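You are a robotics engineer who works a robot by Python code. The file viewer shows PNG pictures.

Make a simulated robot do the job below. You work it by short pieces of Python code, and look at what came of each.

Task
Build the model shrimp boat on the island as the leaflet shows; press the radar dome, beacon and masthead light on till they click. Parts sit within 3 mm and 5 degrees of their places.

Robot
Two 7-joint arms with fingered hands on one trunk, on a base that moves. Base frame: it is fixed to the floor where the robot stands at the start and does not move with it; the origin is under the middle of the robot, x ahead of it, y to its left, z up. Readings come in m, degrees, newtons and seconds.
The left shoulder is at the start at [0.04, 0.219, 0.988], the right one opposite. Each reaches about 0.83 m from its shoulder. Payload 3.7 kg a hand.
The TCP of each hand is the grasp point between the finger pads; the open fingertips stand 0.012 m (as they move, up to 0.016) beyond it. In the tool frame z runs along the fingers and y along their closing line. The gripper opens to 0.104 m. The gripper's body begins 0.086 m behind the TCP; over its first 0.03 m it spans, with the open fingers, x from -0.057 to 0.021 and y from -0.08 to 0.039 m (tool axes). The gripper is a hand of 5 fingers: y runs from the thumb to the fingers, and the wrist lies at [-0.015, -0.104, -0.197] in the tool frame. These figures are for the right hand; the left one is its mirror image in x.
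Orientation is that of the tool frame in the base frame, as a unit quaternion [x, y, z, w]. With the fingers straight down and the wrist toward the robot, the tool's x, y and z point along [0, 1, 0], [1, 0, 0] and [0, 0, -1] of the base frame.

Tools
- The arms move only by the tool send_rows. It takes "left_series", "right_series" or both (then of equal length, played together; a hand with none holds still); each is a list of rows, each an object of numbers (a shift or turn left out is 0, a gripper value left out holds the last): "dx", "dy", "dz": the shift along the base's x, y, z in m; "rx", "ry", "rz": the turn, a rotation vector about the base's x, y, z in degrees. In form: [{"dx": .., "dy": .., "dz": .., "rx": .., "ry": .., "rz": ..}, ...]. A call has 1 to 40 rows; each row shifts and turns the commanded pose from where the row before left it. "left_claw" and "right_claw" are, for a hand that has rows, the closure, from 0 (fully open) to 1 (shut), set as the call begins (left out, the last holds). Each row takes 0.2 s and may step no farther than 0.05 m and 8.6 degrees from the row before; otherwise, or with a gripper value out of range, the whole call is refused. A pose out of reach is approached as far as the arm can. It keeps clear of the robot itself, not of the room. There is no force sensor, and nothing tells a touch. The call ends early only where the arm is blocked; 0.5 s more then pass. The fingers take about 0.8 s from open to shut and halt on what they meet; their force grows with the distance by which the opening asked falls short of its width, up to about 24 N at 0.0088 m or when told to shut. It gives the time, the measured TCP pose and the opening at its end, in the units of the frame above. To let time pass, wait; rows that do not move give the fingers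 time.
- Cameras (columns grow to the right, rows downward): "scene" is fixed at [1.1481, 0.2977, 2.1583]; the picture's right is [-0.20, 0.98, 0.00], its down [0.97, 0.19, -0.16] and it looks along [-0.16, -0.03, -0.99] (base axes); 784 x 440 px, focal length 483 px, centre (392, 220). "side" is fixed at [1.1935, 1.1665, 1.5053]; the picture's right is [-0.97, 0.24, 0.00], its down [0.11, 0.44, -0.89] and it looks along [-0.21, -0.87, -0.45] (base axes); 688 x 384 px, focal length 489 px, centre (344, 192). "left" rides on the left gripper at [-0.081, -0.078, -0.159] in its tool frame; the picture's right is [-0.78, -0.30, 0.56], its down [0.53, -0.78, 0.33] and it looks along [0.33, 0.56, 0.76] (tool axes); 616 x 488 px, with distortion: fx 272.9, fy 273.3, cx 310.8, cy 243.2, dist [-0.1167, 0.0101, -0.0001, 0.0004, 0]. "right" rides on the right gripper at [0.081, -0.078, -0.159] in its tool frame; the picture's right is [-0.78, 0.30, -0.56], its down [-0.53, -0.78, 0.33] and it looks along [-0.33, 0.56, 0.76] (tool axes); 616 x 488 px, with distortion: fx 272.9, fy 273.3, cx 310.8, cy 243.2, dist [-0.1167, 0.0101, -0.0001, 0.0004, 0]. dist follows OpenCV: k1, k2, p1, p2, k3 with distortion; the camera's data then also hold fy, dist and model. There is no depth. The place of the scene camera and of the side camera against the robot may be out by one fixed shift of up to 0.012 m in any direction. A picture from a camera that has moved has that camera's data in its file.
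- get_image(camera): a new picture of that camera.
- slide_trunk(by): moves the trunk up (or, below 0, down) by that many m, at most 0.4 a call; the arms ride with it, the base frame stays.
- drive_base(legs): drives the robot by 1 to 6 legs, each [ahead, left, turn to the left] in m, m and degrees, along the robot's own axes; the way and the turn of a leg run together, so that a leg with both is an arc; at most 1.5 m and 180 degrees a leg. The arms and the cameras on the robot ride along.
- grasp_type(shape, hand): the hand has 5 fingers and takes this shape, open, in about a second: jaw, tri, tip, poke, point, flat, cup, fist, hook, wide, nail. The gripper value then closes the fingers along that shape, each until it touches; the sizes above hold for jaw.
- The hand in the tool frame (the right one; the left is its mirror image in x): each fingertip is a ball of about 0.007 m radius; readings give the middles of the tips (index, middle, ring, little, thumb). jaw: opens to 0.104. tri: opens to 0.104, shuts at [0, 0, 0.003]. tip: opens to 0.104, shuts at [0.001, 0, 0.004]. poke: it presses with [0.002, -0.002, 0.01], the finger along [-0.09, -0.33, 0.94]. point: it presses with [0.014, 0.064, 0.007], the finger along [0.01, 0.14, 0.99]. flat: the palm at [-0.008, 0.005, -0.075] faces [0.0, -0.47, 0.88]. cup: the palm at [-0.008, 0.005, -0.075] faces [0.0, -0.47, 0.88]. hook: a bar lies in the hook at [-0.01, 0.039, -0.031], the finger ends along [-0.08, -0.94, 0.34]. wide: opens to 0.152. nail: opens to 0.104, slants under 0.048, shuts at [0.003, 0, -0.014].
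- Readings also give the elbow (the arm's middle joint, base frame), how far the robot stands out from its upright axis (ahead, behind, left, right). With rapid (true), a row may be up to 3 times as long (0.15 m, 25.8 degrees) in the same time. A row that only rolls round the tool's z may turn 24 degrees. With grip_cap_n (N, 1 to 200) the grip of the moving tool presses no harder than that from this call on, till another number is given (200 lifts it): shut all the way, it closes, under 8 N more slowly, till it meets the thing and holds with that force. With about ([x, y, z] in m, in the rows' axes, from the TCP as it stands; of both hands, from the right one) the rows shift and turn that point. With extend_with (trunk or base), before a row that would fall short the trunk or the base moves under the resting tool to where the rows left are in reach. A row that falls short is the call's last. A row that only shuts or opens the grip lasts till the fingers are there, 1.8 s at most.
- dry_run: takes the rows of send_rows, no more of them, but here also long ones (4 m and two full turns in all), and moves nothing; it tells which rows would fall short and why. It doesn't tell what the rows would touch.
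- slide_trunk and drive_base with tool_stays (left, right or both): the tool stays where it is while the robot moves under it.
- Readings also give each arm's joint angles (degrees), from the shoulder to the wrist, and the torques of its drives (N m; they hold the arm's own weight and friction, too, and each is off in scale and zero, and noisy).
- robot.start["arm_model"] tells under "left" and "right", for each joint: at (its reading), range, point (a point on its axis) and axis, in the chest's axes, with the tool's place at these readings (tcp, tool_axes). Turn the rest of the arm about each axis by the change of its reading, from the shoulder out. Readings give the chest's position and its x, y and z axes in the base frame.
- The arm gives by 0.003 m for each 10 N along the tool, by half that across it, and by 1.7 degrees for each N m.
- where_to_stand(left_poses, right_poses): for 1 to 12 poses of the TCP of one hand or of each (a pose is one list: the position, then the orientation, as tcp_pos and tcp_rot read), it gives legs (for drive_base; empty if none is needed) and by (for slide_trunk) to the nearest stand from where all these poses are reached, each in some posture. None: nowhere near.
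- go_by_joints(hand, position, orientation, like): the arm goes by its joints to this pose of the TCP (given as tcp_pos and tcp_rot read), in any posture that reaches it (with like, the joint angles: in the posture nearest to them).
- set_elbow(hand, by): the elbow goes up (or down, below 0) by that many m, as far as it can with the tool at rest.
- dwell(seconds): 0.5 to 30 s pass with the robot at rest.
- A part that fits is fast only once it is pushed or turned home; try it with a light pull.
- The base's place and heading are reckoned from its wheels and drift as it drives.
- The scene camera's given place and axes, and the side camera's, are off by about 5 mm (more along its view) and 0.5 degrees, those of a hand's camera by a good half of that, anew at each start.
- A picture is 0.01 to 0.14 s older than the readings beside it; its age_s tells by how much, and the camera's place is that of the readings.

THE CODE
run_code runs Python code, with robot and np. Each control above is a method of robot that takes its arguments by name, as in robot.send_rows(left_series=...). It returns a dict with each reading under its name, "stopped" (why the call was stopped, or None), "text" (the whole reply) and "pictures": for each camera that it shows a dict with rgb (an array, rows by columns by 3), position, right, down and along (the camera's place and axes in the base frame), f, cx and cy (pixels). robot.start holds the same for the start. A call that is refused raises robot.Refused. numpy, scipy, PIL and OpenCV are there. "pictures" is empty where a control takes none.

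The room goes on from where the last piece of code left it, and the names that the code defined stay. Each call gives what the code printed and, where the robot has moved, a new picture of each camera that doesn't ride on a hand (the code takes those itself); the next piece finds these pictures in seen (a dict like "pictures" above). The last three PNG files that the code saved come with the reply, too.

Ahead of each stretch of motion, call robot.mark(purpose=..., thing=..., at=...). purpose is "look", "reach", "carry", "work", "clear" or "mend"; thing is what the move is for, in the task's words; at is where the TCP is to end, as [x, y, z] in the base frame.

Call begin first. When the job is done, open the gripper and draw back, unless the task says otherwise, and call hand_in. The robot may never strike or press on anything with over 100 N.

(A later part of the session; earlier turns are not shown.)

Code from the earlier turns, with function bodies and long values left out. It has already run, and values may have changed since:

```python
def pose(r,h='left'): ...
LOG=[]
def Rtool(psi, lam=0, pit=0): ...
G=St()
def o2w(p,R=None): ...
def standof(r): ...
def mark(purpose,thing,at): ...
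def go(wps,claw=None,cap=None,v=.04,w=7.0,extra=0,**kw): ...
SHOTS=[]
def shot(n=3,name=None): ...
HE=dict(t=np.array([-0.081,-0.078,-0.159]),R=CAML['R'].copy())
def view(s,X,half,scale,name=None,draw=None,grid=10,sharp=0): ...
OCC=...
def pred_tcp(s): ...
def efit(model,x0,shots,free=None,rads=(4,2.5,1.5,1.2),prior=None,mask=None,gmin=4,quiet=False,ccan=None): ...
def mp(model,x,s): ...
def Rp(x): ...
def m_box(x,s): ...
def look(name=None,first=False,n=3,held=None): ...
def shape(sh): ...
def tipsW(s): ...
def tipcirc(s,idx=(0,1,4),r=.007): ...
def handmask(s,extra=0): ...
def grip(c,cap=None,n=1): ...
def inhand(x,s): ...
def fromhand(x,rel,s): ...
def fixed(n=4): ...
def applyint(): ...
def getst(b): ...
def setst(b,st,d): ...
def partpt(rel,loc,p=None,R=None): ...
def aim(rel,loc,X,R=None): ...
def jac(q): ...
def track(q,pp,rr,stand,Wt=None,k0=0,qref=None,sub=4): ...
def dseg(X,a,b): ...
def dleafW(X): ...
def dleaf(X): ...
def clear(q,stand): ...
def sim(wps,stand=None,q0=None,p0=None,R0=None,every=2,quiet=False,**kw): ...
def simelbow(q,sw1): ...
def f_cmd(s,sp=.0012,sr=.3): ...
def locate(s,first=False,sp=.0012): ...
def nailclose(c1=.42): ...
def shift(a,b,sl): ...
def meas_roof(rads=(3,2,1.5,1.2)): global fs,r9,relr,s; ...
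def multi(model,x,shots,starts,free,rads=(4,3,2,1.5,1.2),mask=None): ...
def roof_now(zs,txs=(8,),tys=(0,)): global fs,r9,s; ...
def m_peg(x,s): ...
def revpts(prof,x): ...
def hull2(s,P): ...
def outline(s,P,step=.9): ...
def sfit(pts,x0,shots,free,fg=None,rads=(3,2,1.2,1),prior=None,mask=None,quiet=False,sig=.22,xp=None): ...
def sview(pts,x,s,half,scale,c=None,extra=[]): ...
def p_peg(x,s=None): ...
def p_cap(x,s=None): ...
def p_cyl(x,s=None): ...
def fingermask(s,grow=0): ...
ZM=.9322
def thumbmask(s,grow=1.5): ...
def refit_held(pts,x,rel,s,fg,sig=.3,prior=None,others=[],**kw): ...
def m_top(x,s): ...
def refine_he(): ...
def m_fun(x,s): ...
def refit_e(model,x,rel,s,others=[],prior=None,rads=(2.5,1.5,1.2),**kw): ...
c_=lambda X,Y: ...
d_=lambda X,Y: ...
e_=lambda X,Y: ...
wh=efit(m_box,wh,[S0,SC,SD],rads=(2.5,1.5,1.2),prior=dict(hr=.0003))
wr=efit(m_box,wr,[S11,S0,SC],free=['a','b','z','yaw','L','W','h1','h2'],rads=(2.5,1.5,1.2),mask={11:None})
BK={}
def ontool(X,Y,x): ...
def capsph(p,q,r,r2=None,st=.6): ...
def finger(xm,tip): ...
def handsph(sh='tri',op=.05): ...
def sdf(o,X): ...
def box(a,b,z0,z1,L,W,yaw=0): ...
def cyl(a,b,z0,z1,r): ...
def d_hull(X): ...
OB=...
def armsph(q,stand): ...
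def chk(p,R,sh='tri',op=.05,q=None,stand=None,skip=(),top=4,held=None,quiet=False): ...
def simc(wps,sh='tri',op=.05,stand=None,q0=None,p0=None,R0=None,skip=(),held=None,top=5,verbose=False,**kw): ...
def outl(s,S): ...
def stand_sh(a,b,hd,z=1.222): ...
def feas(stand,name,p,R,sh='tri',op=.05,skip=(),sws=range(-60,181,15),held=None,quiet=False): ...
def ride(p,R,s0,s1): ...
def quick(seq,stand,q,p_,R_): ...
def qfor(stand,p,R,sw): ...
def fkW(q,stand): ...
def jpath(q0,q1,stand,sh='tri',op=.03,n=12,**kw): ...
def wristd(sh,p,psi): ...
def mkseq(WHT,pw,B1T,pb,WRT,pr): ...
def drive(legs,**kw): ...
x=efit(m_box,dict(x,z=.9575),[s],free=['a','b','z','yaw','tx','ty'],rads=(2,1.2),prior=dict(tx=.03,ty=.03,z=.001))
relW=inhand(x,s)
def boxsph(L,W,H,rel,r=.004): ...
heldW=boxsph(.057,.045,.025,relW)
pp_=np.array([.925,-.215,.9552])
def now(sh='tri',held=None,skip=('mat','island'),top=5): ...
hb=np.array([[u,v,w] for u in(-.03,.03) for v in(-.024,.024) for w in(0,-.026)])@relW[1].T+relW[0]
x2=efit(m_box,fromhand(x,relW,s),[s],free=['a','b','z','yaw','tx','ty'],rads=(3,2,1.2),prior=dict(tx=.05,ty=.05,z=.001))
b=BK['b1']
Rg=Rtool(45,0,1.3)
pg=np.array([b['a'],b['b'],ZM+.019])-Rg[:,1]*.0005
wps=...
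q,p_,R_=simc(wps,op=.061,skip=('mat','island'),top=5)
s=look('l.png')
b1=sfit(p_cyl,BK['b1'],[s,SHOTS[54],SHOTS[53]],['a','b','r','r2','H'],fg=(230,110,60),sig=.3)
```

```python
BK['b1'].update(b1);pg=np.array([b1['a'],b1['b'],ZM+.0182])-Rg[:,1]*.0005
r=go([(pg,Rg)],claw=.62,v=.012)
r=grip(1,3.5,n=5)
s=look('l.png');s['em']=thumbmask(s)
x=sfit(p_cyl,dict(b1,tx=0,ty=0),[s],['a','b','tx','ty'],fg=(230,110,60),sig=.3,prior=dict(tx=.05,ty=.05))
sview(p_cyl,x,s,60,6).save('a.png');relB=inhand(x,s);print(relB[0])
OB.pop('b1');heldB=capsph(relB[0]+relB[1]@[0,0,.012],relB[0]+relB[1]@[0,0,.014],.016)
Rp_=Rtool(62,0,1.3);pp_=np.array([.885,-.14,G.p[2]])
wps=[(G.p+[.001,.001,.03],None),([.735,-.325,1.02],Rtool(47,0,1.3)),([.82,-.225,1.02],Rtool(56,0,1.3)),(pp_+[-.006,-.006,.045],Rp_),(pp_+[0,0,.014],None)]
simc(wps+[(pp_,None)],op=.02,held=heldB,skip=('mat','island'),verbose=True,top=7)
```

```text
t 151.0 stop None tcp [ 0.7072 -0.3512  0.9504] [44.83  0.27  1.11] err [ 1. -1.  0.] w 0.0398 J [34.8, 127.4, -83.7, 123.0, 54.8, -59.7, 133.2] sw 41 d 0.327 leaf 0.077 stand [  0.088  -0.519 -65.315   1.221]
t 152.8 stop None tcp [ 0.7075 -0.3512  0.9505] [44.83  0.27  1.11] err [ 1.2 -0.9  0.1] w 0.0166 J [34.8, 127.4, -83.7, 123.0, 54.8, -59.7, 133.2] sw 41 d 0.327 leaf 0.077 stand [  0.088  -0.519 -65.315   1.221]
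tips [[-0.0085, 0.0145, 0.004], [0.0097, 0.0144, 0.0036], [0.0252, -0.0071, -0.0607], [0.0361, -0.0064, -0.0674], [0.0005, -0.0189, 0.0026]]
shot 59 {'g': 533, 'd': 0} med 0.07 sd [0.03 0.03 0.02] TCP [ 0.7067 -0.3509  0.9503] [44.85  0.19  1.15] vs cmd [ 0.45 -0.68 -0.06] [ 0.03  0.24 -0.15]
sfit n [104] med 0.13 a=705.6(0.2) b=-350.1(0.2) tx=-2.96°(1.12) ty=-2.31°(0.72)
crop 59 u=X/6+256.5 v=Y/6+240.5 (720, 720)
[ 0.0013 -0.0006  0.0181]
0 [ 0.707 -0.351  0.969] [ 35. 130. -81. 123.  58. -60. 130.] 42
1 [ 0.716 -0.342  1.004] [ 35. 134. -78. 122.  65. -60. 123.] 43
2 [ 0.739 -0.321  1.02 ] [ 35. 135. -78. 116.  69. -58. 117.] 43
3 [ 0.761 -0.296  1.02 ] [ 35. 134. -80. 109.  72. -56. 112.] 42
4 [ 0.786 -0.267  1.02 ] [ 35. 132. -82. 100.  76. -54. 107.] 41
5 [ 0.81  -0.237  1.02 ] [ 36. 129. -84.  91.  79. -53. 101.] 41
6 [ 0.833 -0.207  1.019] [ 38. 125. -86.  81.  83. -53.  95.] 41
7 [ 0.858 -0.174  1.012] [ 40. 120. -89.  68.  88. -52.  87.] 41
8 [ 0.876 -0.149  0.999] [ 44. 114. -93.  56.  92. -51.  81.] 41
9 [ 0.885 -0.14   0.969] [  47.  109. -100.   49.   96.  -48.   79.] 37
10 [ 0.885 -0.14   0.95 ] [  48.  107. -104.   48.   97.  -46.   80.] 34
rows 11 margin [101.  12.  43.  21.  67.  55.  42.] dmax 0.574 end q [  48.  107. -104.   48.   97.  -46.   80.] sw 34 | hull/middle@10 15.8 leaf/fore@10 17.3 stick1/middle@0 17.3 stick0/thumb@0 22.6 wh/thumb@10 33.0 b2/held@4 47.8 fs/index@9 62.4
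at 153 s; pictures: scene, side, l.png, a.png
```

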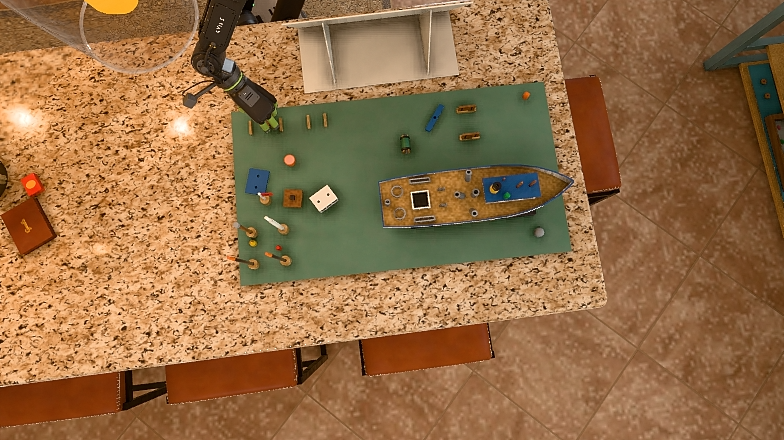

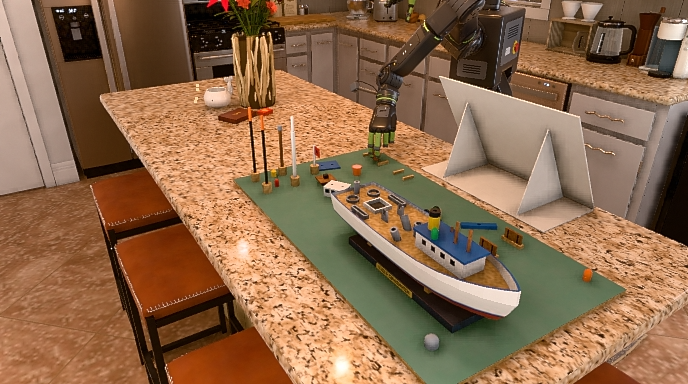

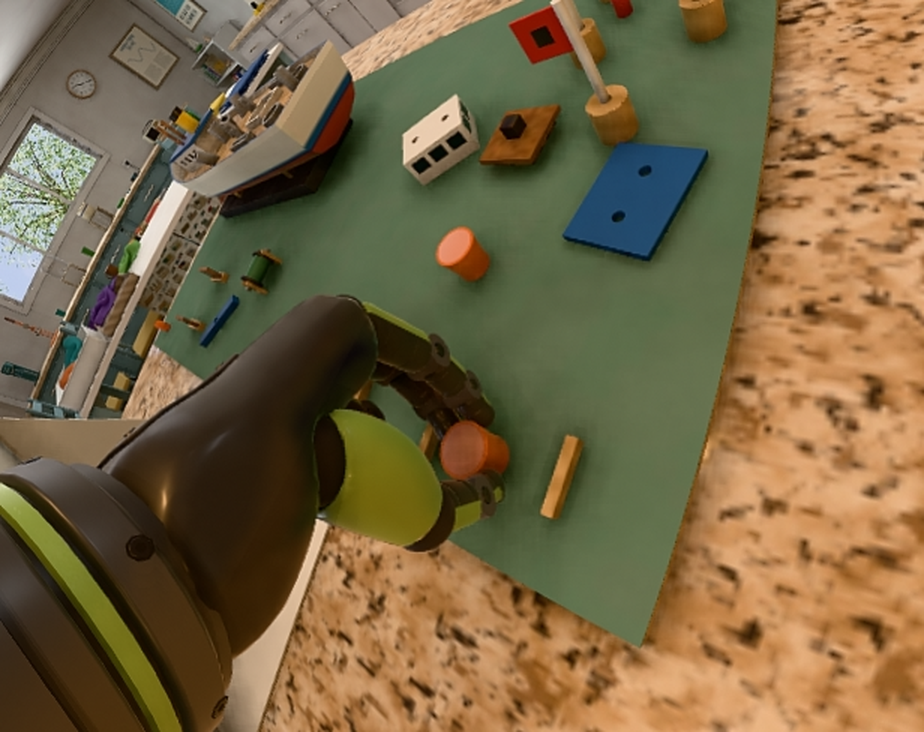

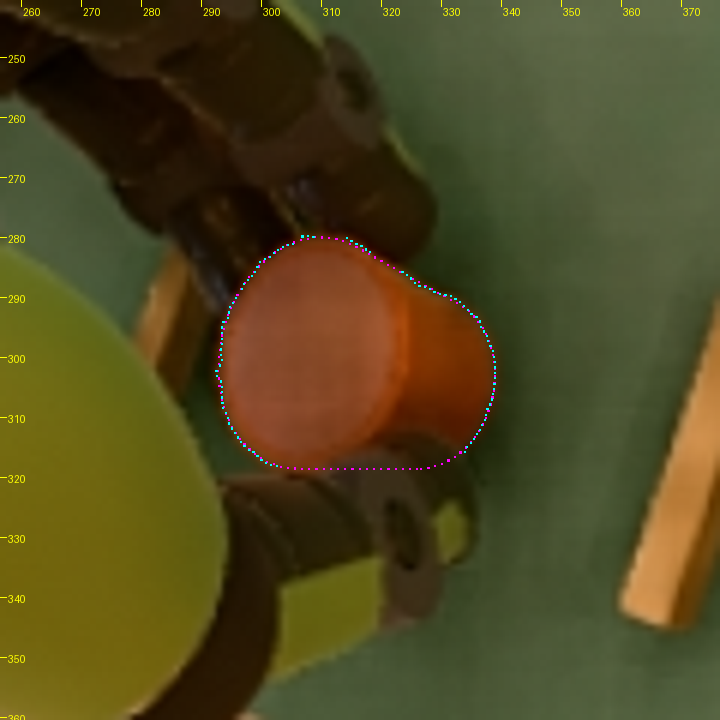

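```python
Rp_=Rtool(60,0,1.3);pp_=np.array([.882,-.148,G.p[2]])
wps=[(G.p+[.001,.001,.03],None),([.735,-.325,1.02],Rtool(47,0,1.3)),([.82,-.225,1.02],Rtool(56,0,1.3)),(pp_+[-.006,-.006,.045],Rp_),(pp_+[0,0,.014],None)]
kw=dict(skip=('mat','island','wr'),top=5)
q,p_,R_=simc(wps+[(pp_,None)],op=.036,held=heldB,**kw)
OB['b1']=cyl(pp_[0],pp_[1],ZM,ZM+.0236,.0134)
q,p_,R_=simc([(pp_+[-.001,-.001,.035],None),([.855,-.24,1.03],Rtool(66)),([.845,-.36,1.03],Rtool(75)),([.8565,-.384,.975],None),([.8565,-.384,.938],None)],q0=q,p0=p_,R0=R_,op=.06,sh='nail',**kw)
for T,ps in [((.82,-.215),35),((.825,-.218),42),((.83,-.22),48)]:
    simc([([.855,-.384,.965],None),([.835,-.35,1.0],Rtool(68)),([.82,-.26,1.0],Rtool(ps+8)),([T[0],T[1]-.002,.97],Rtool(ps)),([*T,.938],None)],q0=q,p0=p_,R0=R_,op=.06,sh='nail',**kw)
    for bs in(-.15,-.2): feas(stand_sh(1.48,bs,105),'far',[*T,.938],Rtool(ps+180),'nail',.06,skip=('mat','island','wh','wr'))
OB.pop('b1')
```

```text
rows 10 margin [101.  12.  44.  21.  69.  55.  42.] dmax 0.566 end q [  47.  108. -103.   52.   95.  -45.   81.] sw 35 | stick1/middle@0 14.4 stick0/thumb@0 18.7 leaf/fore@9 19.3 hull/middle@9 20.3 wh/thumb@9 26.5
rows 10 margin [87. 28. 49. 51. 71. 28. 50.] dmax 0.563 end q [ 21.  98. -51.  71.  74. -83. 122.] sw 61 | hatch/index@9 12.1 hull/index@0 14.8 b1/thumb@0 18.8 cloth/index@8 21.9 flag/palm@9 23.7
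rows 9 margin [88. 19. 46. 52. 83. 31. 51.] dmax 0.516 end q [  40.  122. -101.   85.   73.  -27.   92.] sw 31 | leaf/fore@8 13.2 hatch/index@0 16.9 b1/index@8 20.4 wh/index@8 20.7 cloth/index@0 22.4
far d 0.573 sw [-60] [180] best 45 46 out2 82 [ 22.  98. -67.  48.  89. -47.  76.] | hand b2/ring 26 b1/thumb 29 stick2/index 45
far d 0.574 sw [-60] [180] best 45 46 out2 70 [-15.  98. -30.  48.  88. -50.  81.] | hand b2/ring 26 b1/thumb 29 stick2/index 45
rows 8 margin [88. 21. 49. 54. 83. 31. 51.] dmax 0.516 end q [ 38. 120. -98.  84.  75. -33.  97.] sw 31 | hatch/index@0 16.9 b1/index@7 17.9 wh/index@7 21.3 leaf/fore@7 22.3 cloth/index@0 22.4
far d 0.574 sw [-60] [180] best 45 46 out2 87 [ 15.  98. -60.  48.  88. -52.  83.] | hand b2/ring 26 b1/thumb 27 hatch/little 41
far d 0.576 sw [-60] [180] best 45 42 out2 74 [-24.  98. -21.  47.  88. -55.  87.] | hand b2/ring 26 b1/thumb 27 hatch/little 41
rows 8 margin [88. 23. 51. 55. 83. 31. 51.] dmax 0.517 end q [ 36. 119. -96.  82.  78. -37. 100.] sw 32 | b1/index@7 15.6 hatch/index@0 16.6 wh/index@7 21.7 b2/thumb@7 22.1 cloth/index@0 22.3
far d 0.576 sw [-60] [180] best 30 45 hull 90 [-18. 101. -42.  47. 102. -50.  87.] | hand b2/index 19 b1/thumb 26 hatch/little 34
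far d 0.578 sw [-60] [180] best 60 44 out2 62 [-19.  93. -12.  46.  75. -65.  90.] | hand b2/index 19 b1/thumb 26 hatch/little 34
at 153 s; pictures: none, as the robot has not moved
```

```python
mark('carry','basket',pp_)
r=go(wps)
hb=np.array([[u,v,w] for u in(-.015,.015) for v in(-.015,.015) for w in(0,.025)])@relB[1].T+relB[0]
s=look('l.png',held=hb);now(held=heldB);s['em']=thumbmask(s)
x2=refit_held(p_cyl,x,relB,s,(230,110,60),prior=dict(a=.001,b=.001,z=.001,tx=.08,ty=.08))
sview(p_cyl,x2,s,60,6).save('a.png')
```

```text
t 155.3 stop None tcp [ 0.8824 -0.1488  0.9629] [60.2  -0.33  1.19] err [ 0.4 -0.8 -1.4] w 0.016 J [45.6, 110.9, -99.5, 54.2, 93.3, -46.5, 82.1] sw 37 d 0.561 leaf 0.031 stand [  0.088  -0.519 -65.318   1.222]
shot 60 {'g': 423, 'd': 0} med 0.08 sd [0.19 0.11 0.18] TCP [ 0.8825 -0.1473  0.9627] [60.26 -0.46  1.26] vs cmd [ 0.51  0.66 -1.61] [-0.27 -0.37  0.25]
hull/middle 24.3 leaf/fore 26.6 wh/thumb 33.6 mast/cam 67.2 fs/index 70.5
sfit n [98] med 0.12 a=881.8(0.1) b=-147.1(0.4) z=945.0(0.7) tx=-1.22°(1.70) ty=-4.24°(0.84)
crop 60 u=X/6+256.5 v=Y/6+240.5 (720, 720)
at 155 s; pictures: scene, side, l.png, a.png
```

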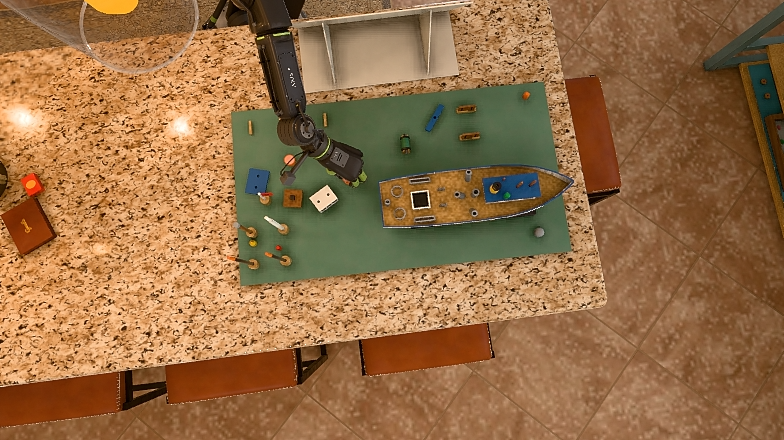

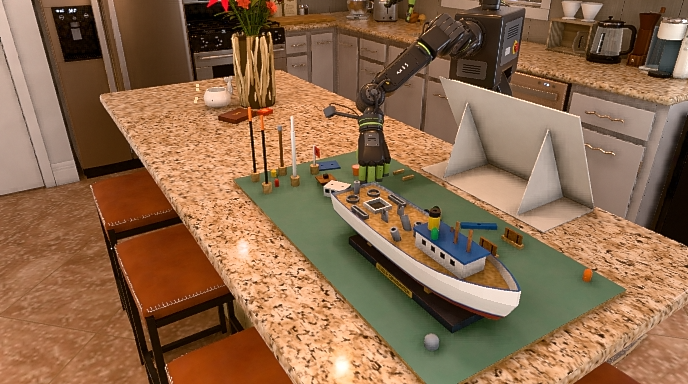

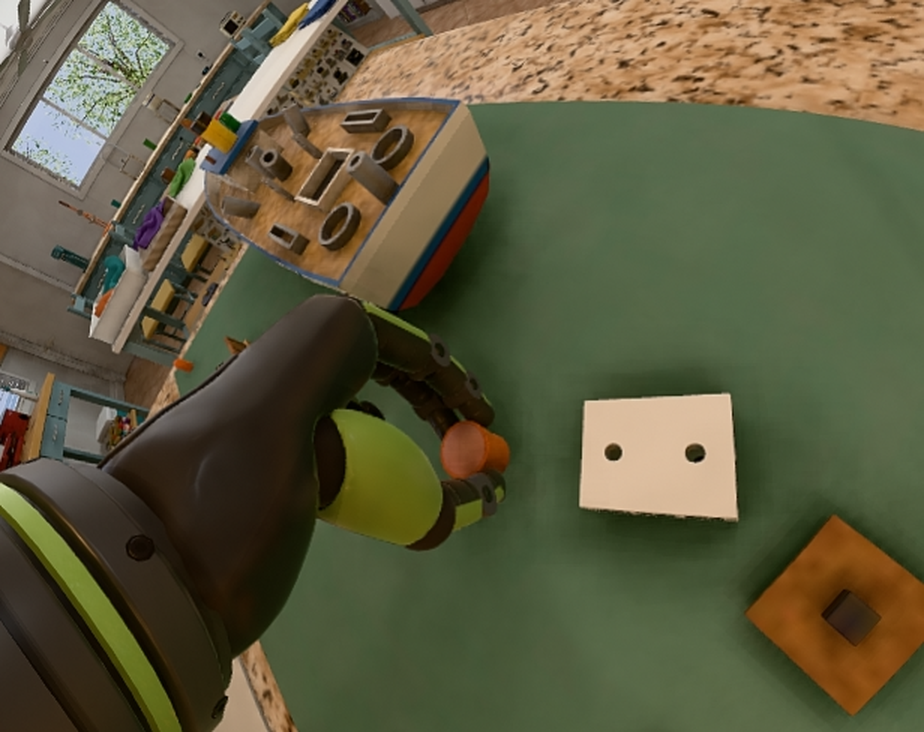

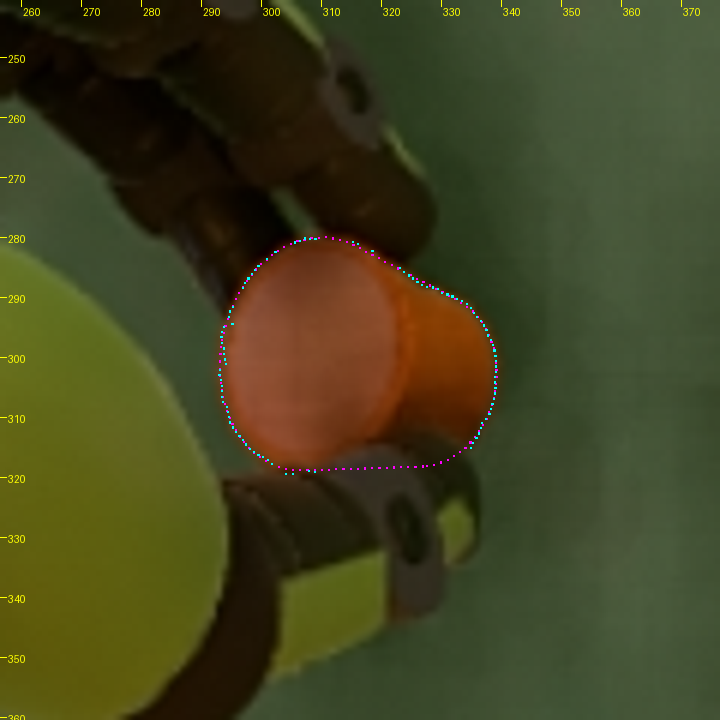

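```python
r=go([(G.p+[0,0,-.0125],None)],v=.007)
mark('clear','basket',G.p+[0,0,.04])
r=grip(.62,200,n=2)
for i,r_ in enumerate(LOG):
    if r_.get('left_shape')=='nail': print(i,r_['time_s'],r_['left_tcp_pos'][2],r_['left_gripper_width'],r_['left_fingertips'][0],r_['left_fingertips'][4])
```

```text
t 156.1 stop None tcp [ 0.8817 -0.1478  0.9504] [60.31 -0.32  1.3 ] err [-0.8 -0.5  0.2] w 0.016 J [46.1, 109.7, -101.8, 53.8, 93.7, -45.0, 83.1] sw 35 d 0.562 leaf 0.027 stand [  0.088  -0.519 -65.319   1.222]
t 157.4 stop None tcp [ 0.882  -0.1479  0.9504] [60.31 -0.32  1.3 ] err [-0.5 -0.6  0.2] w 0.0382 J [46.1, 109.7, -101.8, 53.7, 93.7, -45.0, 83.0] sw 35 d 0.562 leaf 0.027 stand [  0.088  -0.519 -65.319   1.222]
tips [[-0.0084, 0.027, 0.0042], [0.0092, 0.0272, 0.0038], [0.0249, -0.0056, -0.0575], [0.0361, -0.008, -0.0621], [-0.001, -0.0276, 0.0039]]
25 51.2 0.9543 0.0957 [0.0005, 0.0566, 0.0027] [-0.0001, -0.0579, 0.0017]
26 52.6 0.9543 0.0603 [0.0002, 0.0373, -0.0052] [-0.0004, -0.0379, -0.0063]
27 53.5 0.948 0.0661 [-0.0003, 0.0409, 0.0002] [-0.0001, -0.0411, -0.0013]
28 54.6 0.9373 0.0658 [-0.0003, 0.0409, 0.0002] [0.0013, -0.0413, -0.0009]
29 56.0 0.937 0.0634 [-0.0012, 0.0297, -0.0029] [0.0, -0.0305, -0.0045]
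30 57.9 0.9326 0.0581 [0.0, 0.032, -0.0059] [0.0003, -0.0329, -0.0084]
31 59.0 0.9307 0.0549 [0.0009, 0.0311, -0.0094] [0.0011, -0.0336, -0.0099]
32 60.3 0.9448 0.0549 [0.0009, 0.0311, -0.0094] [0.0003, -0.0329, -0.0097]
33 61.8 0.9384 0.0544 [-0.0014, 0.0313, -0.0094] [0.0018, -0.0318, -0.0099]
34 63.1 0.9388 0.066 [-0.0003, 0.0394, -0.0002] [-0.0002, -0.0422, -0.0009]
35 64.4 0.9367 0.0661 [-0.0003, 0.0394, -0.0002] [-0.0002, -0.0422, -0.0009]
36 65.9 0.9342 0.0623 [0.0002, 0.0327, -0.0025] [0.0008, -0.0335, -0.0041]
37 68.0 0.9307 0.0577 [-0.0003, 0.0321, -0.0061] [-0.0008, -0.0342, -0.0074]
38 69.5 0.9306 0.0545 [-0.0013, 0.0319, -0.0095] [0.0, -0.0333, -0.0098]
39 70.8 0.9477 0.0541 [-0.0001, 0.0307, -0.0085] [0.0, -0.0333, -0.0098]
40 74.5 1.1072 0.0542 [-0.0001, 0.0307, -0.0085] [-0.0018, -0.0331, -0.0096]
41 75.8 1.0974 0.0542 [-0.0001, 0.0307, -0.0085] [-0.0018, -0.0331, -0.0096]
42 77.4 1.0861 0.0542 [-0.0001, 0.0307, -0.0085] [-0.0015, -0.0333, -0.0098]
43 79.1 1.0789 0.0528 [0.0001, 0.0324, -0.0097] [-0.0018, -0.032, -0.0109]
44 80.2 1.0818 0.0538 [0.0003, 0.0314, -0.0096] [-0.0015, -0.0328, -0.0099]
45 81.6 1.0849 0.0538 [0.0001, 0.0321, -0.0105] [-0.0015, -0.0328, -0.0099]
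46 82.9 1.0849 0.064 [0.0001, 0.0375, -0.0019] [-0.0009, -0.0387, -0.0028]
47 85.0 1.1241 0.083 [0.0005, 0.0489, 0.0036] [0.0002, -0.0501, 0.0031]
at 157 s; pictures: scene, side
```

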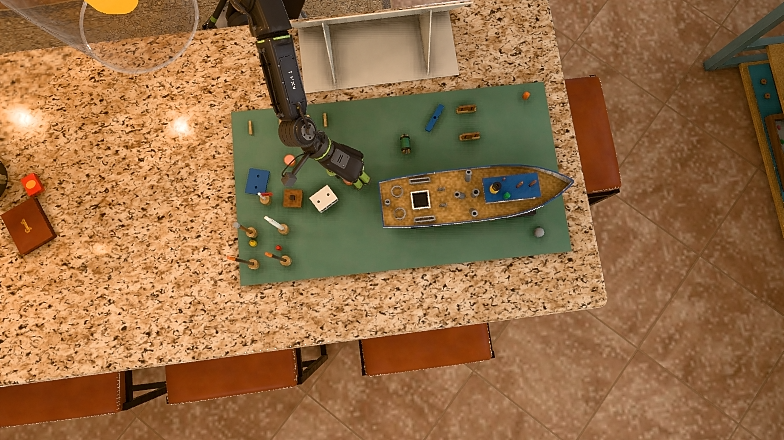

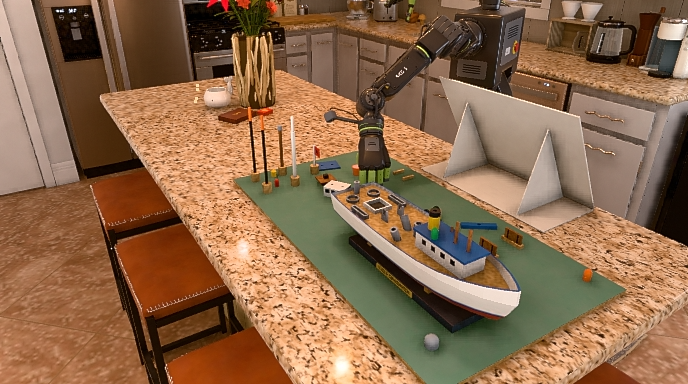

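```python
s=look(held=hb);s['em']=thumbmask(s)
BK['b1'].update(sfit(p_cyl,dict(BK['b1'],a=x2['a'],b=x2['b']),[s],['a','b'],fg=(230,110,60),sig=.3));b=BK['b1']
OB['b1']=cyl(b['a'],b['b'],ZM,ZM+.0236,.0134)
Rg=Rtool(75,0,1.0);pg=np.array([wr['a'],wr['b'],.9335])
wps=[(G.p+[-.001,-.001,.035],None),([.858,-.24,1.03],Rtool(66,0,1)),([.845,-.36,1.025],Rg),(pg+[-.001,0,.04],None)]
q,p_,R_=simc(wps,op=.04,skip=('mat','island'))
chk(p_,R_,'nail',.104,skip=('mat','island'))
mark('reach','wheelhouse roof',pg)
r=go(wps)
r=shape('nail')
s=look('l.png');s['em']=handmask(s)
wr2=efit(m_box,wr,[s,SHOTS[58],SHOTS[59]],free=['a','b','z','yaw','L','W','h1','h2','hr'],rads=(3,2,1.2))
view(s,pg,(70,70),6,'a.png',draw=[mp(m_box,wr2,s),tipcirc(s,(0,4))])
```

```text
shot 61 {'g': 404, 'd': 0} med 0.09 sd [0.17 0.09 0.15] TCP [ 0.8819 -0.1467  0.9509] [60.25 -0.49  1.34] vs cmd [-0.62  0.62  0.64] [ 0.06 -0.07 -0.02]
sfit n [147] med 0.16 a=879.6(0.1) b=-146.5(0.1)
rows 9 margin [89. 29. 48. 52. 71. 27. 51.] dmax 0.562 end q [ 23. 101. -49.  73.  74. -87. 121.] sw 63 | b1/thumb@0 5.6 hull/middle@0 17.9 h_flag/index@8 21.1 cloth/index@8 22.0 wr/thumb@8 25.9
hatch/index 15.4 cloth/index 22.6 h_flag/index 34.6 flag/index 34.6
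t 160.3 stop None tcp [ 0.8562 -0.3843  0.9738] [75.    0.56  0.7 ] err [ 0.7 -0.2  0.3] w 0.0382 J [22.8, 101.4, -49.0, 73.7, 74.3, -87.1, 121.1] sw 63 d 0.512 leaf 0.063 stand [  0.088  -0.519 -65.316   1.221]
nail 0.1035 [[0.0001, 0.058, 0.0015], [0.0084, -0.003, -0.045], [0.0249, -0.0072, -0.0568], [0.0361, -0.008, -0.0621], [-0.0001, -0.0585, 0.0022]]
shot 62 {'g': 287, 'd': 0} med 0.08 sd [0.06 0.06 0.05] TCP [ 0.8561 -0.3848  0.974 ] [75.07  0.32  0.86] vs cmd [ 0.61 -0.71  0.47] [-0.05  0.34  0.07]
fit n [87, 88, 88] med 0.08 a=856.2(0.0) b=-384.1(0.0) z=937.2(0.1) yaw=-15.00°(0.09) L=65.8(0.1) W=51.8(0.1) h1=15.0(0.1) h2=-14.9(0.1) hr=3.4(0.0)
crop 62 u=X/6+271.5 v=Y/6+235.5 (840, 840)
at 161 s; pictures: scene, side, l.png, a.png
```

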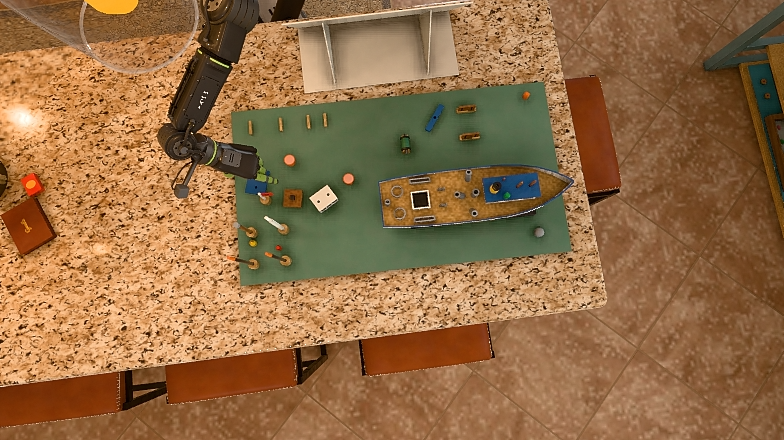

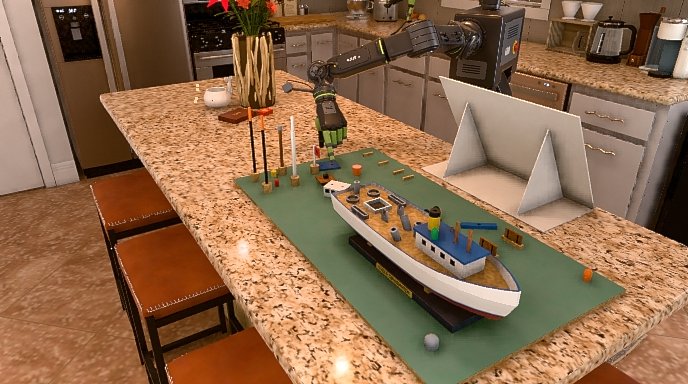

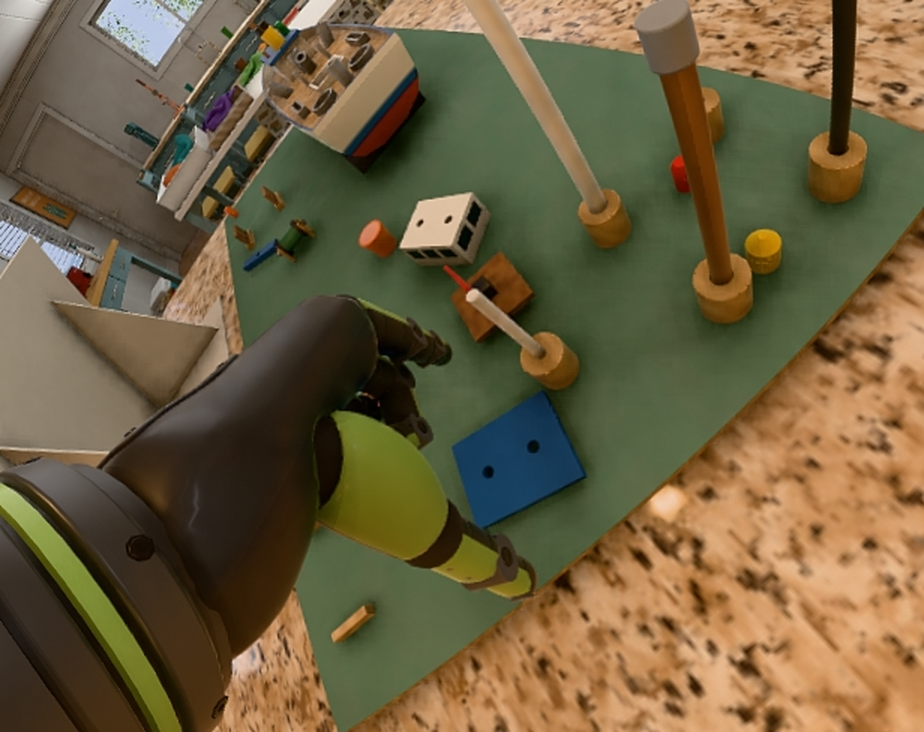

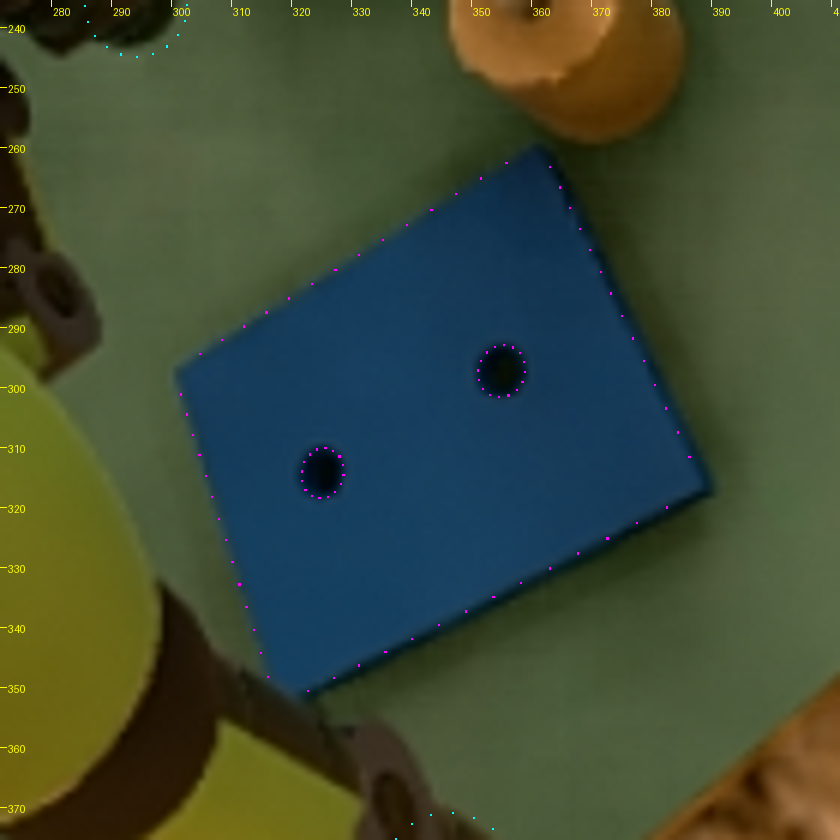

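```python
wr.update(wr2);pg=np.array([wr['a'],wr['b'],.9340]);Rg=Rtool(75,0,.7)
r=go([(pg+[0,0,.008],Rg),(pg,None)],claw=.42,v=.011)
print(r['left_fingertips'])
s=look();s['em']=handmask(s)
print(np.round(tipsW(s)[[0,4]],4))
view(s,pg,(70,70),6,'a.png',draw=[mp(m_box,wr,s),tipcirc(s,(0,4))])
```

```text
t 162.6 stop None tcp [ 0.8572 -0.3852  0.9339] [75.01 -0.02  0.8 ] err [ 1.  -1.2 -0.1] w 0.0603 J [21.4, 97.9, -51.6, 72.1, 73.2, -83.0, 123.7] sw 61 d 0.517 leaf 0.056 stand [  0.088  -0.519 -65.309   1.221]
[[0.0004, 0.0374, -0.0049], [0.0093, -0.0035, -0.0489], [0.0249, -0.0072, -0.0568], [0.0361, -0.008, -0.0621], [-0.0002, -0.0378, -0.0066]]
shot 63 {'g': 311, 'd': 0} med 0.07 sd [0.06 0.13 0.04] TCP [ 0.8564 -0.3847  0.9338] [75.05  0.    0.86] vs cmd [ 0.21 -0.61 -0.19] [ 0.15 -0.04  0.05]
[[ 0.8656 -0.3485  0.9393]
 [ 0.8468 -0.4213  0.9398]]
crop 63 u=X/6+243.5 v=Y/6+226.5 (840, 840)
at 163 s; pictures: scene, side, a.png
```

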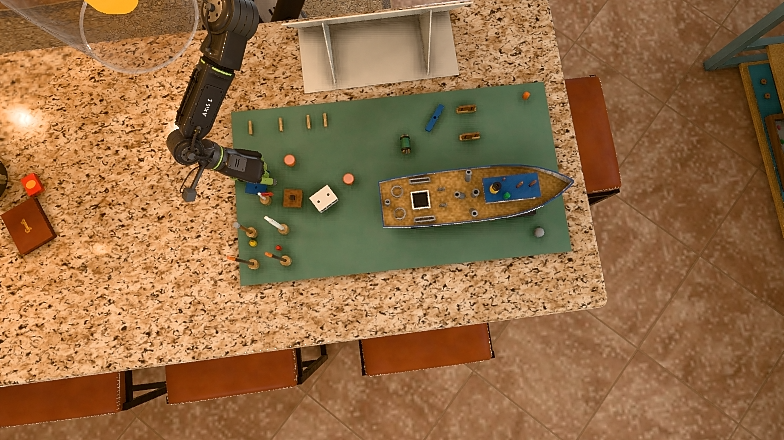

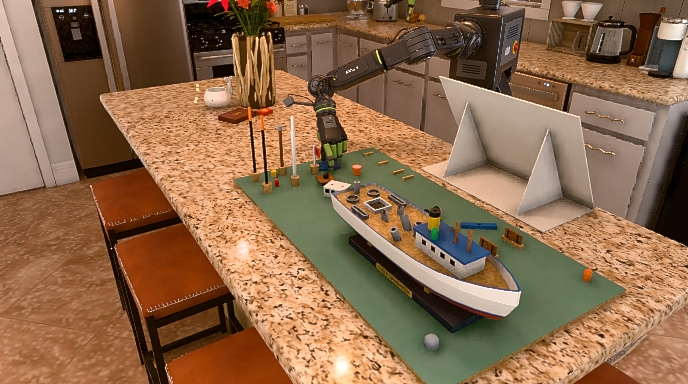

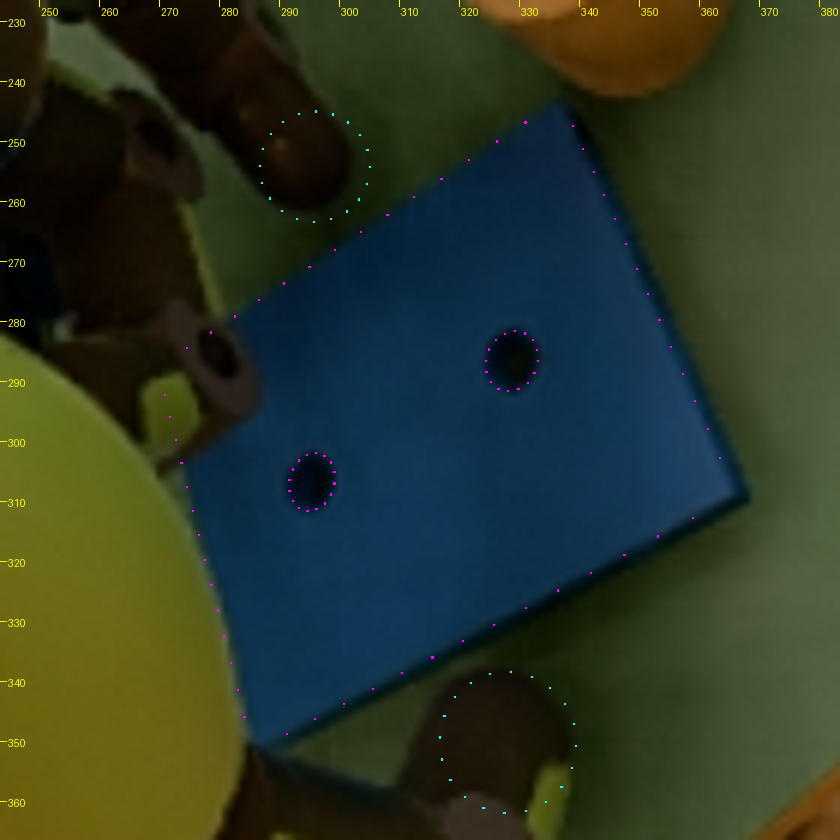

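```python
z0=G.p[2]
go([(G.p-[0,0,.0075],None)],claw=.483,v=.003,extra=1);print(np.array(G.last['left_fingertips'])[[0,4]])
go([(G.p-[0,0,.0045],None)],claw=1,cap=11,v=.0017,extra=4);print(np.array(G.last['left_fingertips'])[[0,4]])
s=shot();s['grp']=G.grp;s['bad']=True;s['C']=pred_tcp(s)[0]+pred_tcp(s)[1]@HE['t'];s['Rc']=HE['R']@pred_tcp(s)[1].T
view(s,pg,(70,70),6,'a.png',draw=[mp(m_box,wr,s),tipcirc(s,(0,4))])
```

```text
t 164.1 stop None tcp [ 0.8583 -0.3853  0.9286] [75.02 -0.13  0.8 ] err [ 1.9 -0.6  2.3] w 0.0537 J [21.2, 97.4, -51.8, 71.6, 73.0, -82.3, 124.0] sw 61 d 0.518 leaf 0.055 stand [  0.088  -0.519 -65.304   1.221]
[[-0.0005  0.0293 -0.0103]
 [ 0.0001 -0.0317 -0.0095]]
t 165.8 stop None tcp [ 0.8574 -0.3844  0.9245] [75.02 -0.02  0.8 ] err [1.  0.3 2.7] w 0.0507 J [21.1, 96.9, -52.0, 71.1, 72.9, -82.1, 123.8] sw 60 d 0.520 leaf 0.054 stand [  0.088  -0.519 -65.304   1.221]
[[-0.0015  0.0291 -0.012 ]
 [ 0.0004 -0.0316 -0.0125]]
Traceback (most recent call last):
  File "code118", line 5, in <module>
    s=shot();s['grp']=G.grp;s['bad']=True;s['C']=pred_tcp(s)[0]+pred_tcp(s)[1]@HE['t'];s['Rc']=HE['R']@pred_tcp(s)[1].T
                                                 ~~~~~~~~^^^
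  File "code21", line 17, in pred_tcp
    g=GR[s['grp']];M=Rz(-g['yaw']).as_matrix();return M@s['mt'][0]+g['off'],M@s['mt'][1]
                                                        ~^^^^^^
KeyError: 'mt'
at 166 s; pictures: scene, side
```

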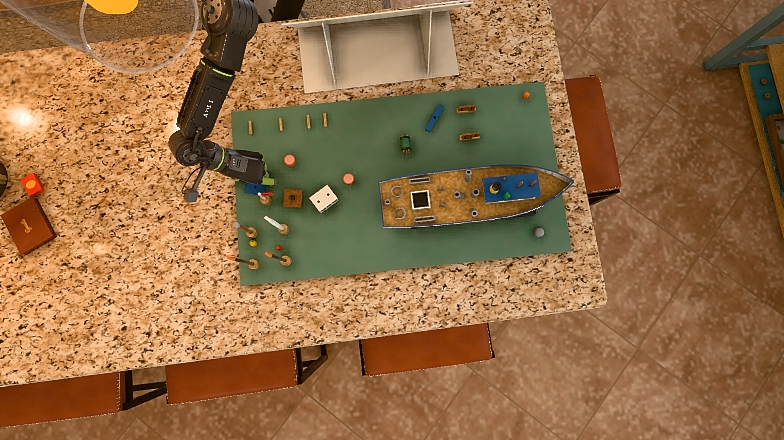

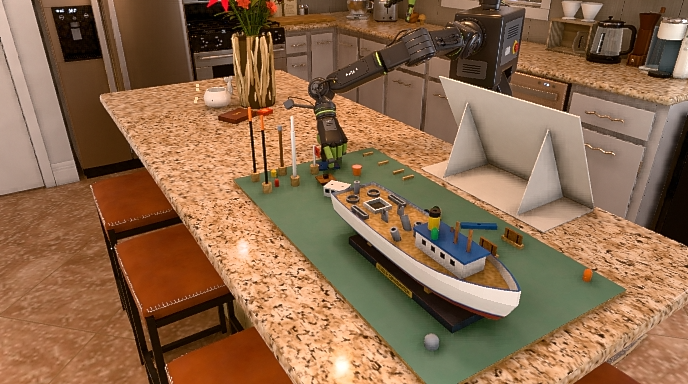

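```python
SHOTS.pop()
def peek(name=None,held=None):
    p,R=G.p.copy(),G.R.copy();G.p,G.R=o2w(*pose(G.last));s=look(name,held=held);G.p,G.R=p,R;return s
go([(G.p+[0,0,.0035],None)],v=.0009,extra=1);print(np.array(G.last['left_fingertips'])[[0,4]])
s=peek();s['em']=handmask(s)
x=efit(m_box,dict(wr,tx=0,ty=0),[s],free=['a','b','z','yaw','tx','ty'],rads=(3,2,1.2),prior=dict(z=.001,tx=.05,ty=.05))
view(s,pg,(70,70),6,'a.png',draw=[mp(m_box,x,s),tipcirc(s,(0,4))])
```

```text
t 167.3 stop None tcp [ 0.8573 -0.3846  0.9247] [75.02 -0.13  0.8 ] err [ 1.   0.1 -0.6] w 0.0504 J [21.1, 97.0, -51.9, 71.4, 72.8, -82.3, 123.9] sw 61 d 0.519 leaf 0.055 stand [  0.088  -0.519 -65.304   1.221]
[[-0.001   0.0284 -0.0138]
 [-0.0014 -0.0305 -0.012 ]]
shot 64 {'g': 444, 'd': 0} med 0.06 sd [0.07 0.08 0.03] TCP [ 0.8565 -0.3847  0.9261] [75.03 -0.05  0.82] vs cmd [-0.83 -0.09  1.44] [0.04 0.07 0.01]
fit n [58] med 0.11 a=856.3(0.2) b=-385.7(0.4) z=937.7(0.6) yaw=-14.66°(0.21) tx=0.05°(0.55) ty=0.26°(0.45)
crop 64 u=X/6+236.5 v=Y/6+224.5 (840, 840)
at 167 s; pictures: scene, side, a.png
```

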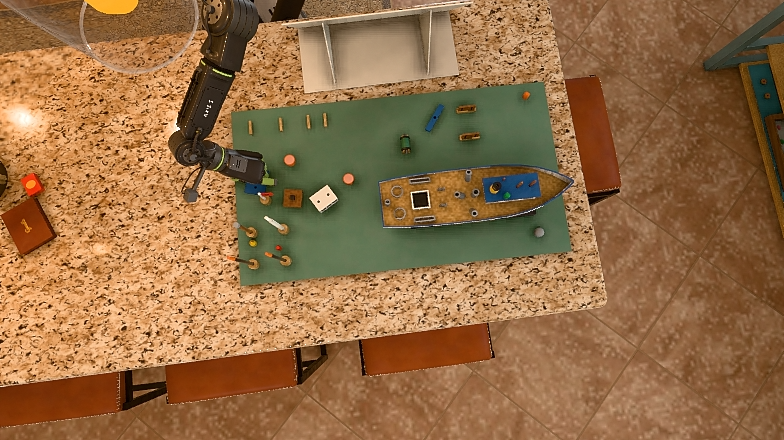

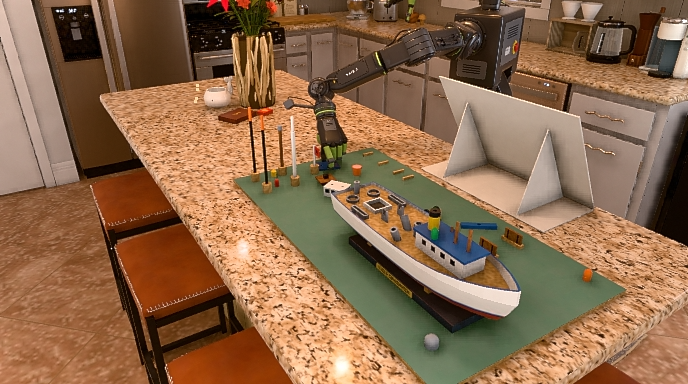

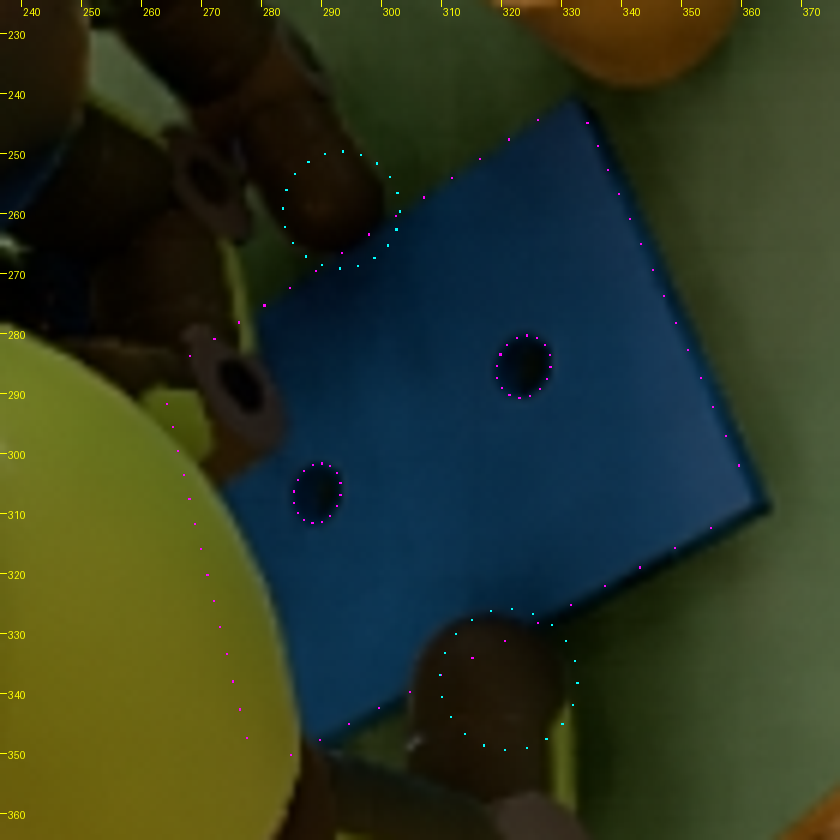

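```python
relR=inhand(x,s);print(relR[0])
mark('carry','wheelhouse roof',[.828,-.22,.926])
go([(G.p+[-.001,0,.02],None)],v=.007);print(np.array(G.last['left_fingertips'])[[0,4]])
hb=np.array([[u,v,w] for u in(-.035,.035) for v in(-.028,.028) for w in(0,-.006)])@relR[1].T+relR[0]
s=look(held=hb);s['em']=handmask(s)
x2=efit(m_box,fromhand(x,relR,s),[s],free=['a','b','z','yaw','tx','ty'],rads=(4,3,2,1.2),prior=dict(z=.001,tx=.1,ty=.1))
view(s,G.p,(70,70),6,'a.png',draw=[mp(m_box,x2,s),tipcirc(s,(0,4))]);print(inhand(x2,s)[0])
```

```text
[-0.0001 -0.0009 -0.0116]
t 168.5 stop None tcp [ 0.8549 -0.3851  0.9458] [75.02 -0.13  0.8 ] err [-0.5 -0.4  0.5] w 0.0469 J [21.8, 99.4, -51.2, 73.2, 73.8, -83.9, 123.4] sw 61 d 0.514 leaf 0.059 stand [  0.088  -0.519 -65.301   1.222]
[[-0.0013  0.0299 -0.0131]
 [ 0.     -0.0316 -0.0134]]
shot 65 {'g': 464, 'd': 0} med 0.06 sd [0.07 0.11 0.03] TCP [ 0.8553 -0.3846  0.946 ] [75.05 -0.06  0.85] vs cmd [-0.08  0.12  0.72] [-0.02 -0.06 -0.  ]
fit n [54] med 0.12 a=856.9(0.2) b=-387.6(0.4) z=960.2(0.7) yaw=-14.19°(0.31) tx=-0.32°(0.67) ty=4.05°(0.54)
crop 65 u=X/6+243.5 v=Y/6+227.5 (840, 840)
[-0.0023 -0.0023 -0.0142]
at 168 s; pictures: scene, side, a.png
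```

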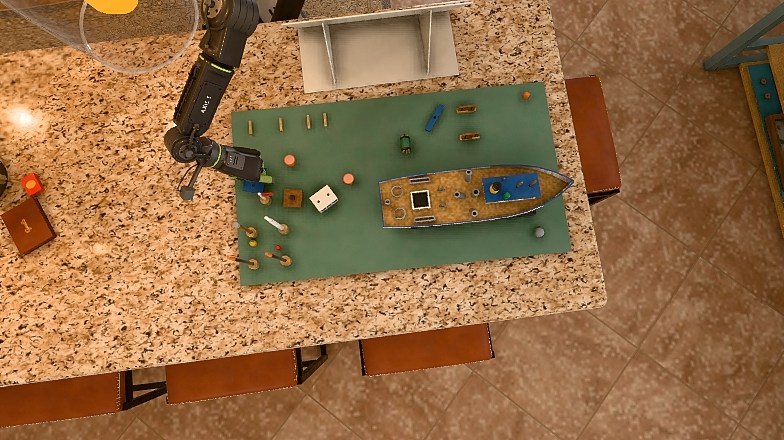

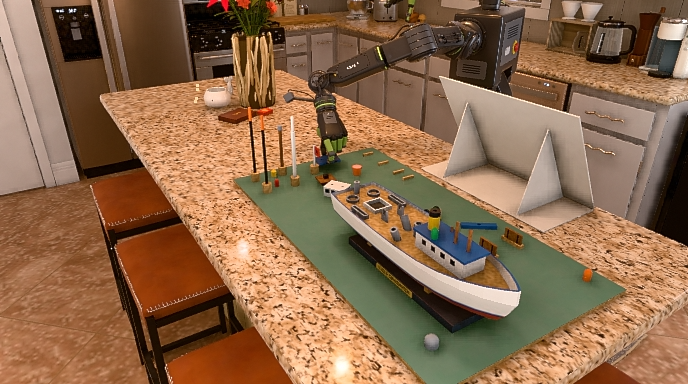

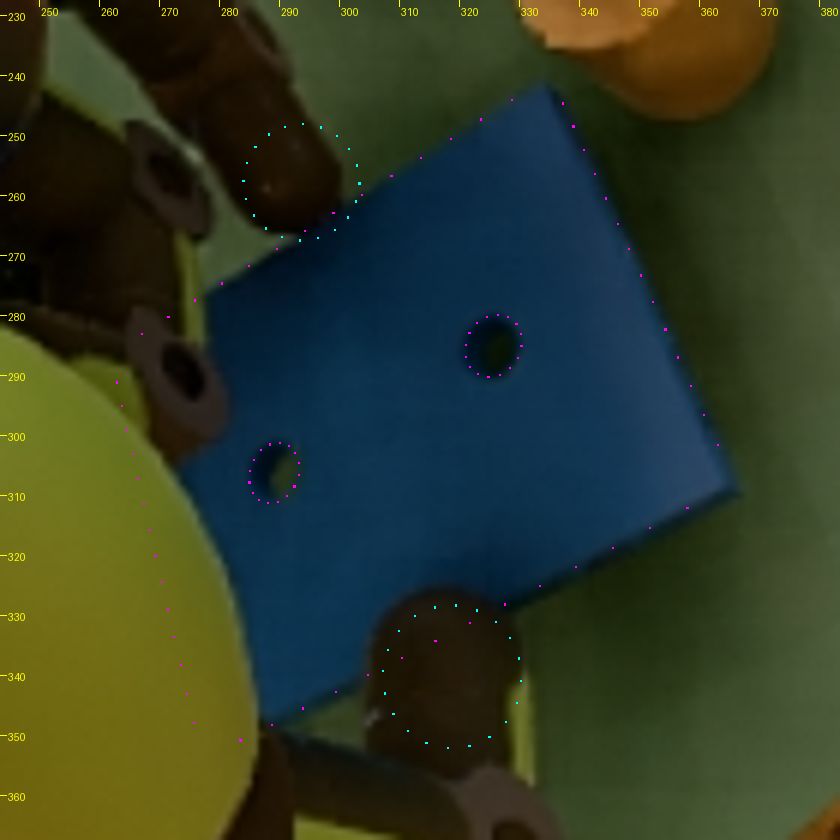

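```python
OB.pop('wr');heldR=boxsph(.066,.052,.005,relR,r=.004)
Rp_=Rtool(46,0,.8);pp_=np.array([.828,-.22,.926])
wps=[(G.p+[-.004,0,.022],None),([.835,-.35,.988],Rtool(69,0,.8)),([.825,-.27,.988],Rtool(54,0,.8)),(pp_+[0,-.004,.04],Rp_),(pp_+[0,0,.012],None)]
simc(wps+[(pp_,None)],sh='nail',op=.048,held=heldR,skip=('mat','island'),verbose=True,top=7,v=.03,w=5)
```

```text
0 [ 0.853 -0.385  0.961] [ 22. 100. -50.  73.  74. -85. 122.] 62
1 [ 0.844 -0.374  0.98 ] [ 23. 106. -54.  79.  77. -82. 122.] 57
2 [ 0.834 -0.347  0.988] [ 25. 112. -61.  84.  80. -75. 119.] 50
3 [ 0.83  -0.324  0.988] [ 26. 116. -68.  87.  80. -67. 116.] 46
4 [ 0.827 -0.299  0.988] [ 28. 120. -74.  89.  79. -60. 112.] 42
5 [ 0.825 -0.274  0.988] [ 30. 122. -80.  89.  79. -53. 107.] 39
6 [ 0.826 -0.246  0.982] [ 32. 123. -86.  87.  79. -45. 102.] 36
7 [ 0.828 -0.224  0.967] [ 34. 123. -92.  85.  78. -38.  98.] 33
8 [ 0.828 -0.22   0.94 ] [ 34. 119. -96.  83.  75. -35. 102.] 30
9 [ 0.828 -0.22   0.926] [ 34. 118. -97.  83.  74. -34. 104.] 29
rows 10 margin [88. 24. 50. 55. 84. 30. 50.] dmax 0.513 end q [ 34. 118. -97.  83.  74. -34. 104.] sw 29 | h_flag/held@0 7.1 b1/index@9 12.2 flag/held@0 15.6 wh/index@9 20.5 b2/held@8 23.2 cloth/held@1 23.5 leaf/fore@9 25.1
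at 168 s; pictures: none, as the robot has not moved
```

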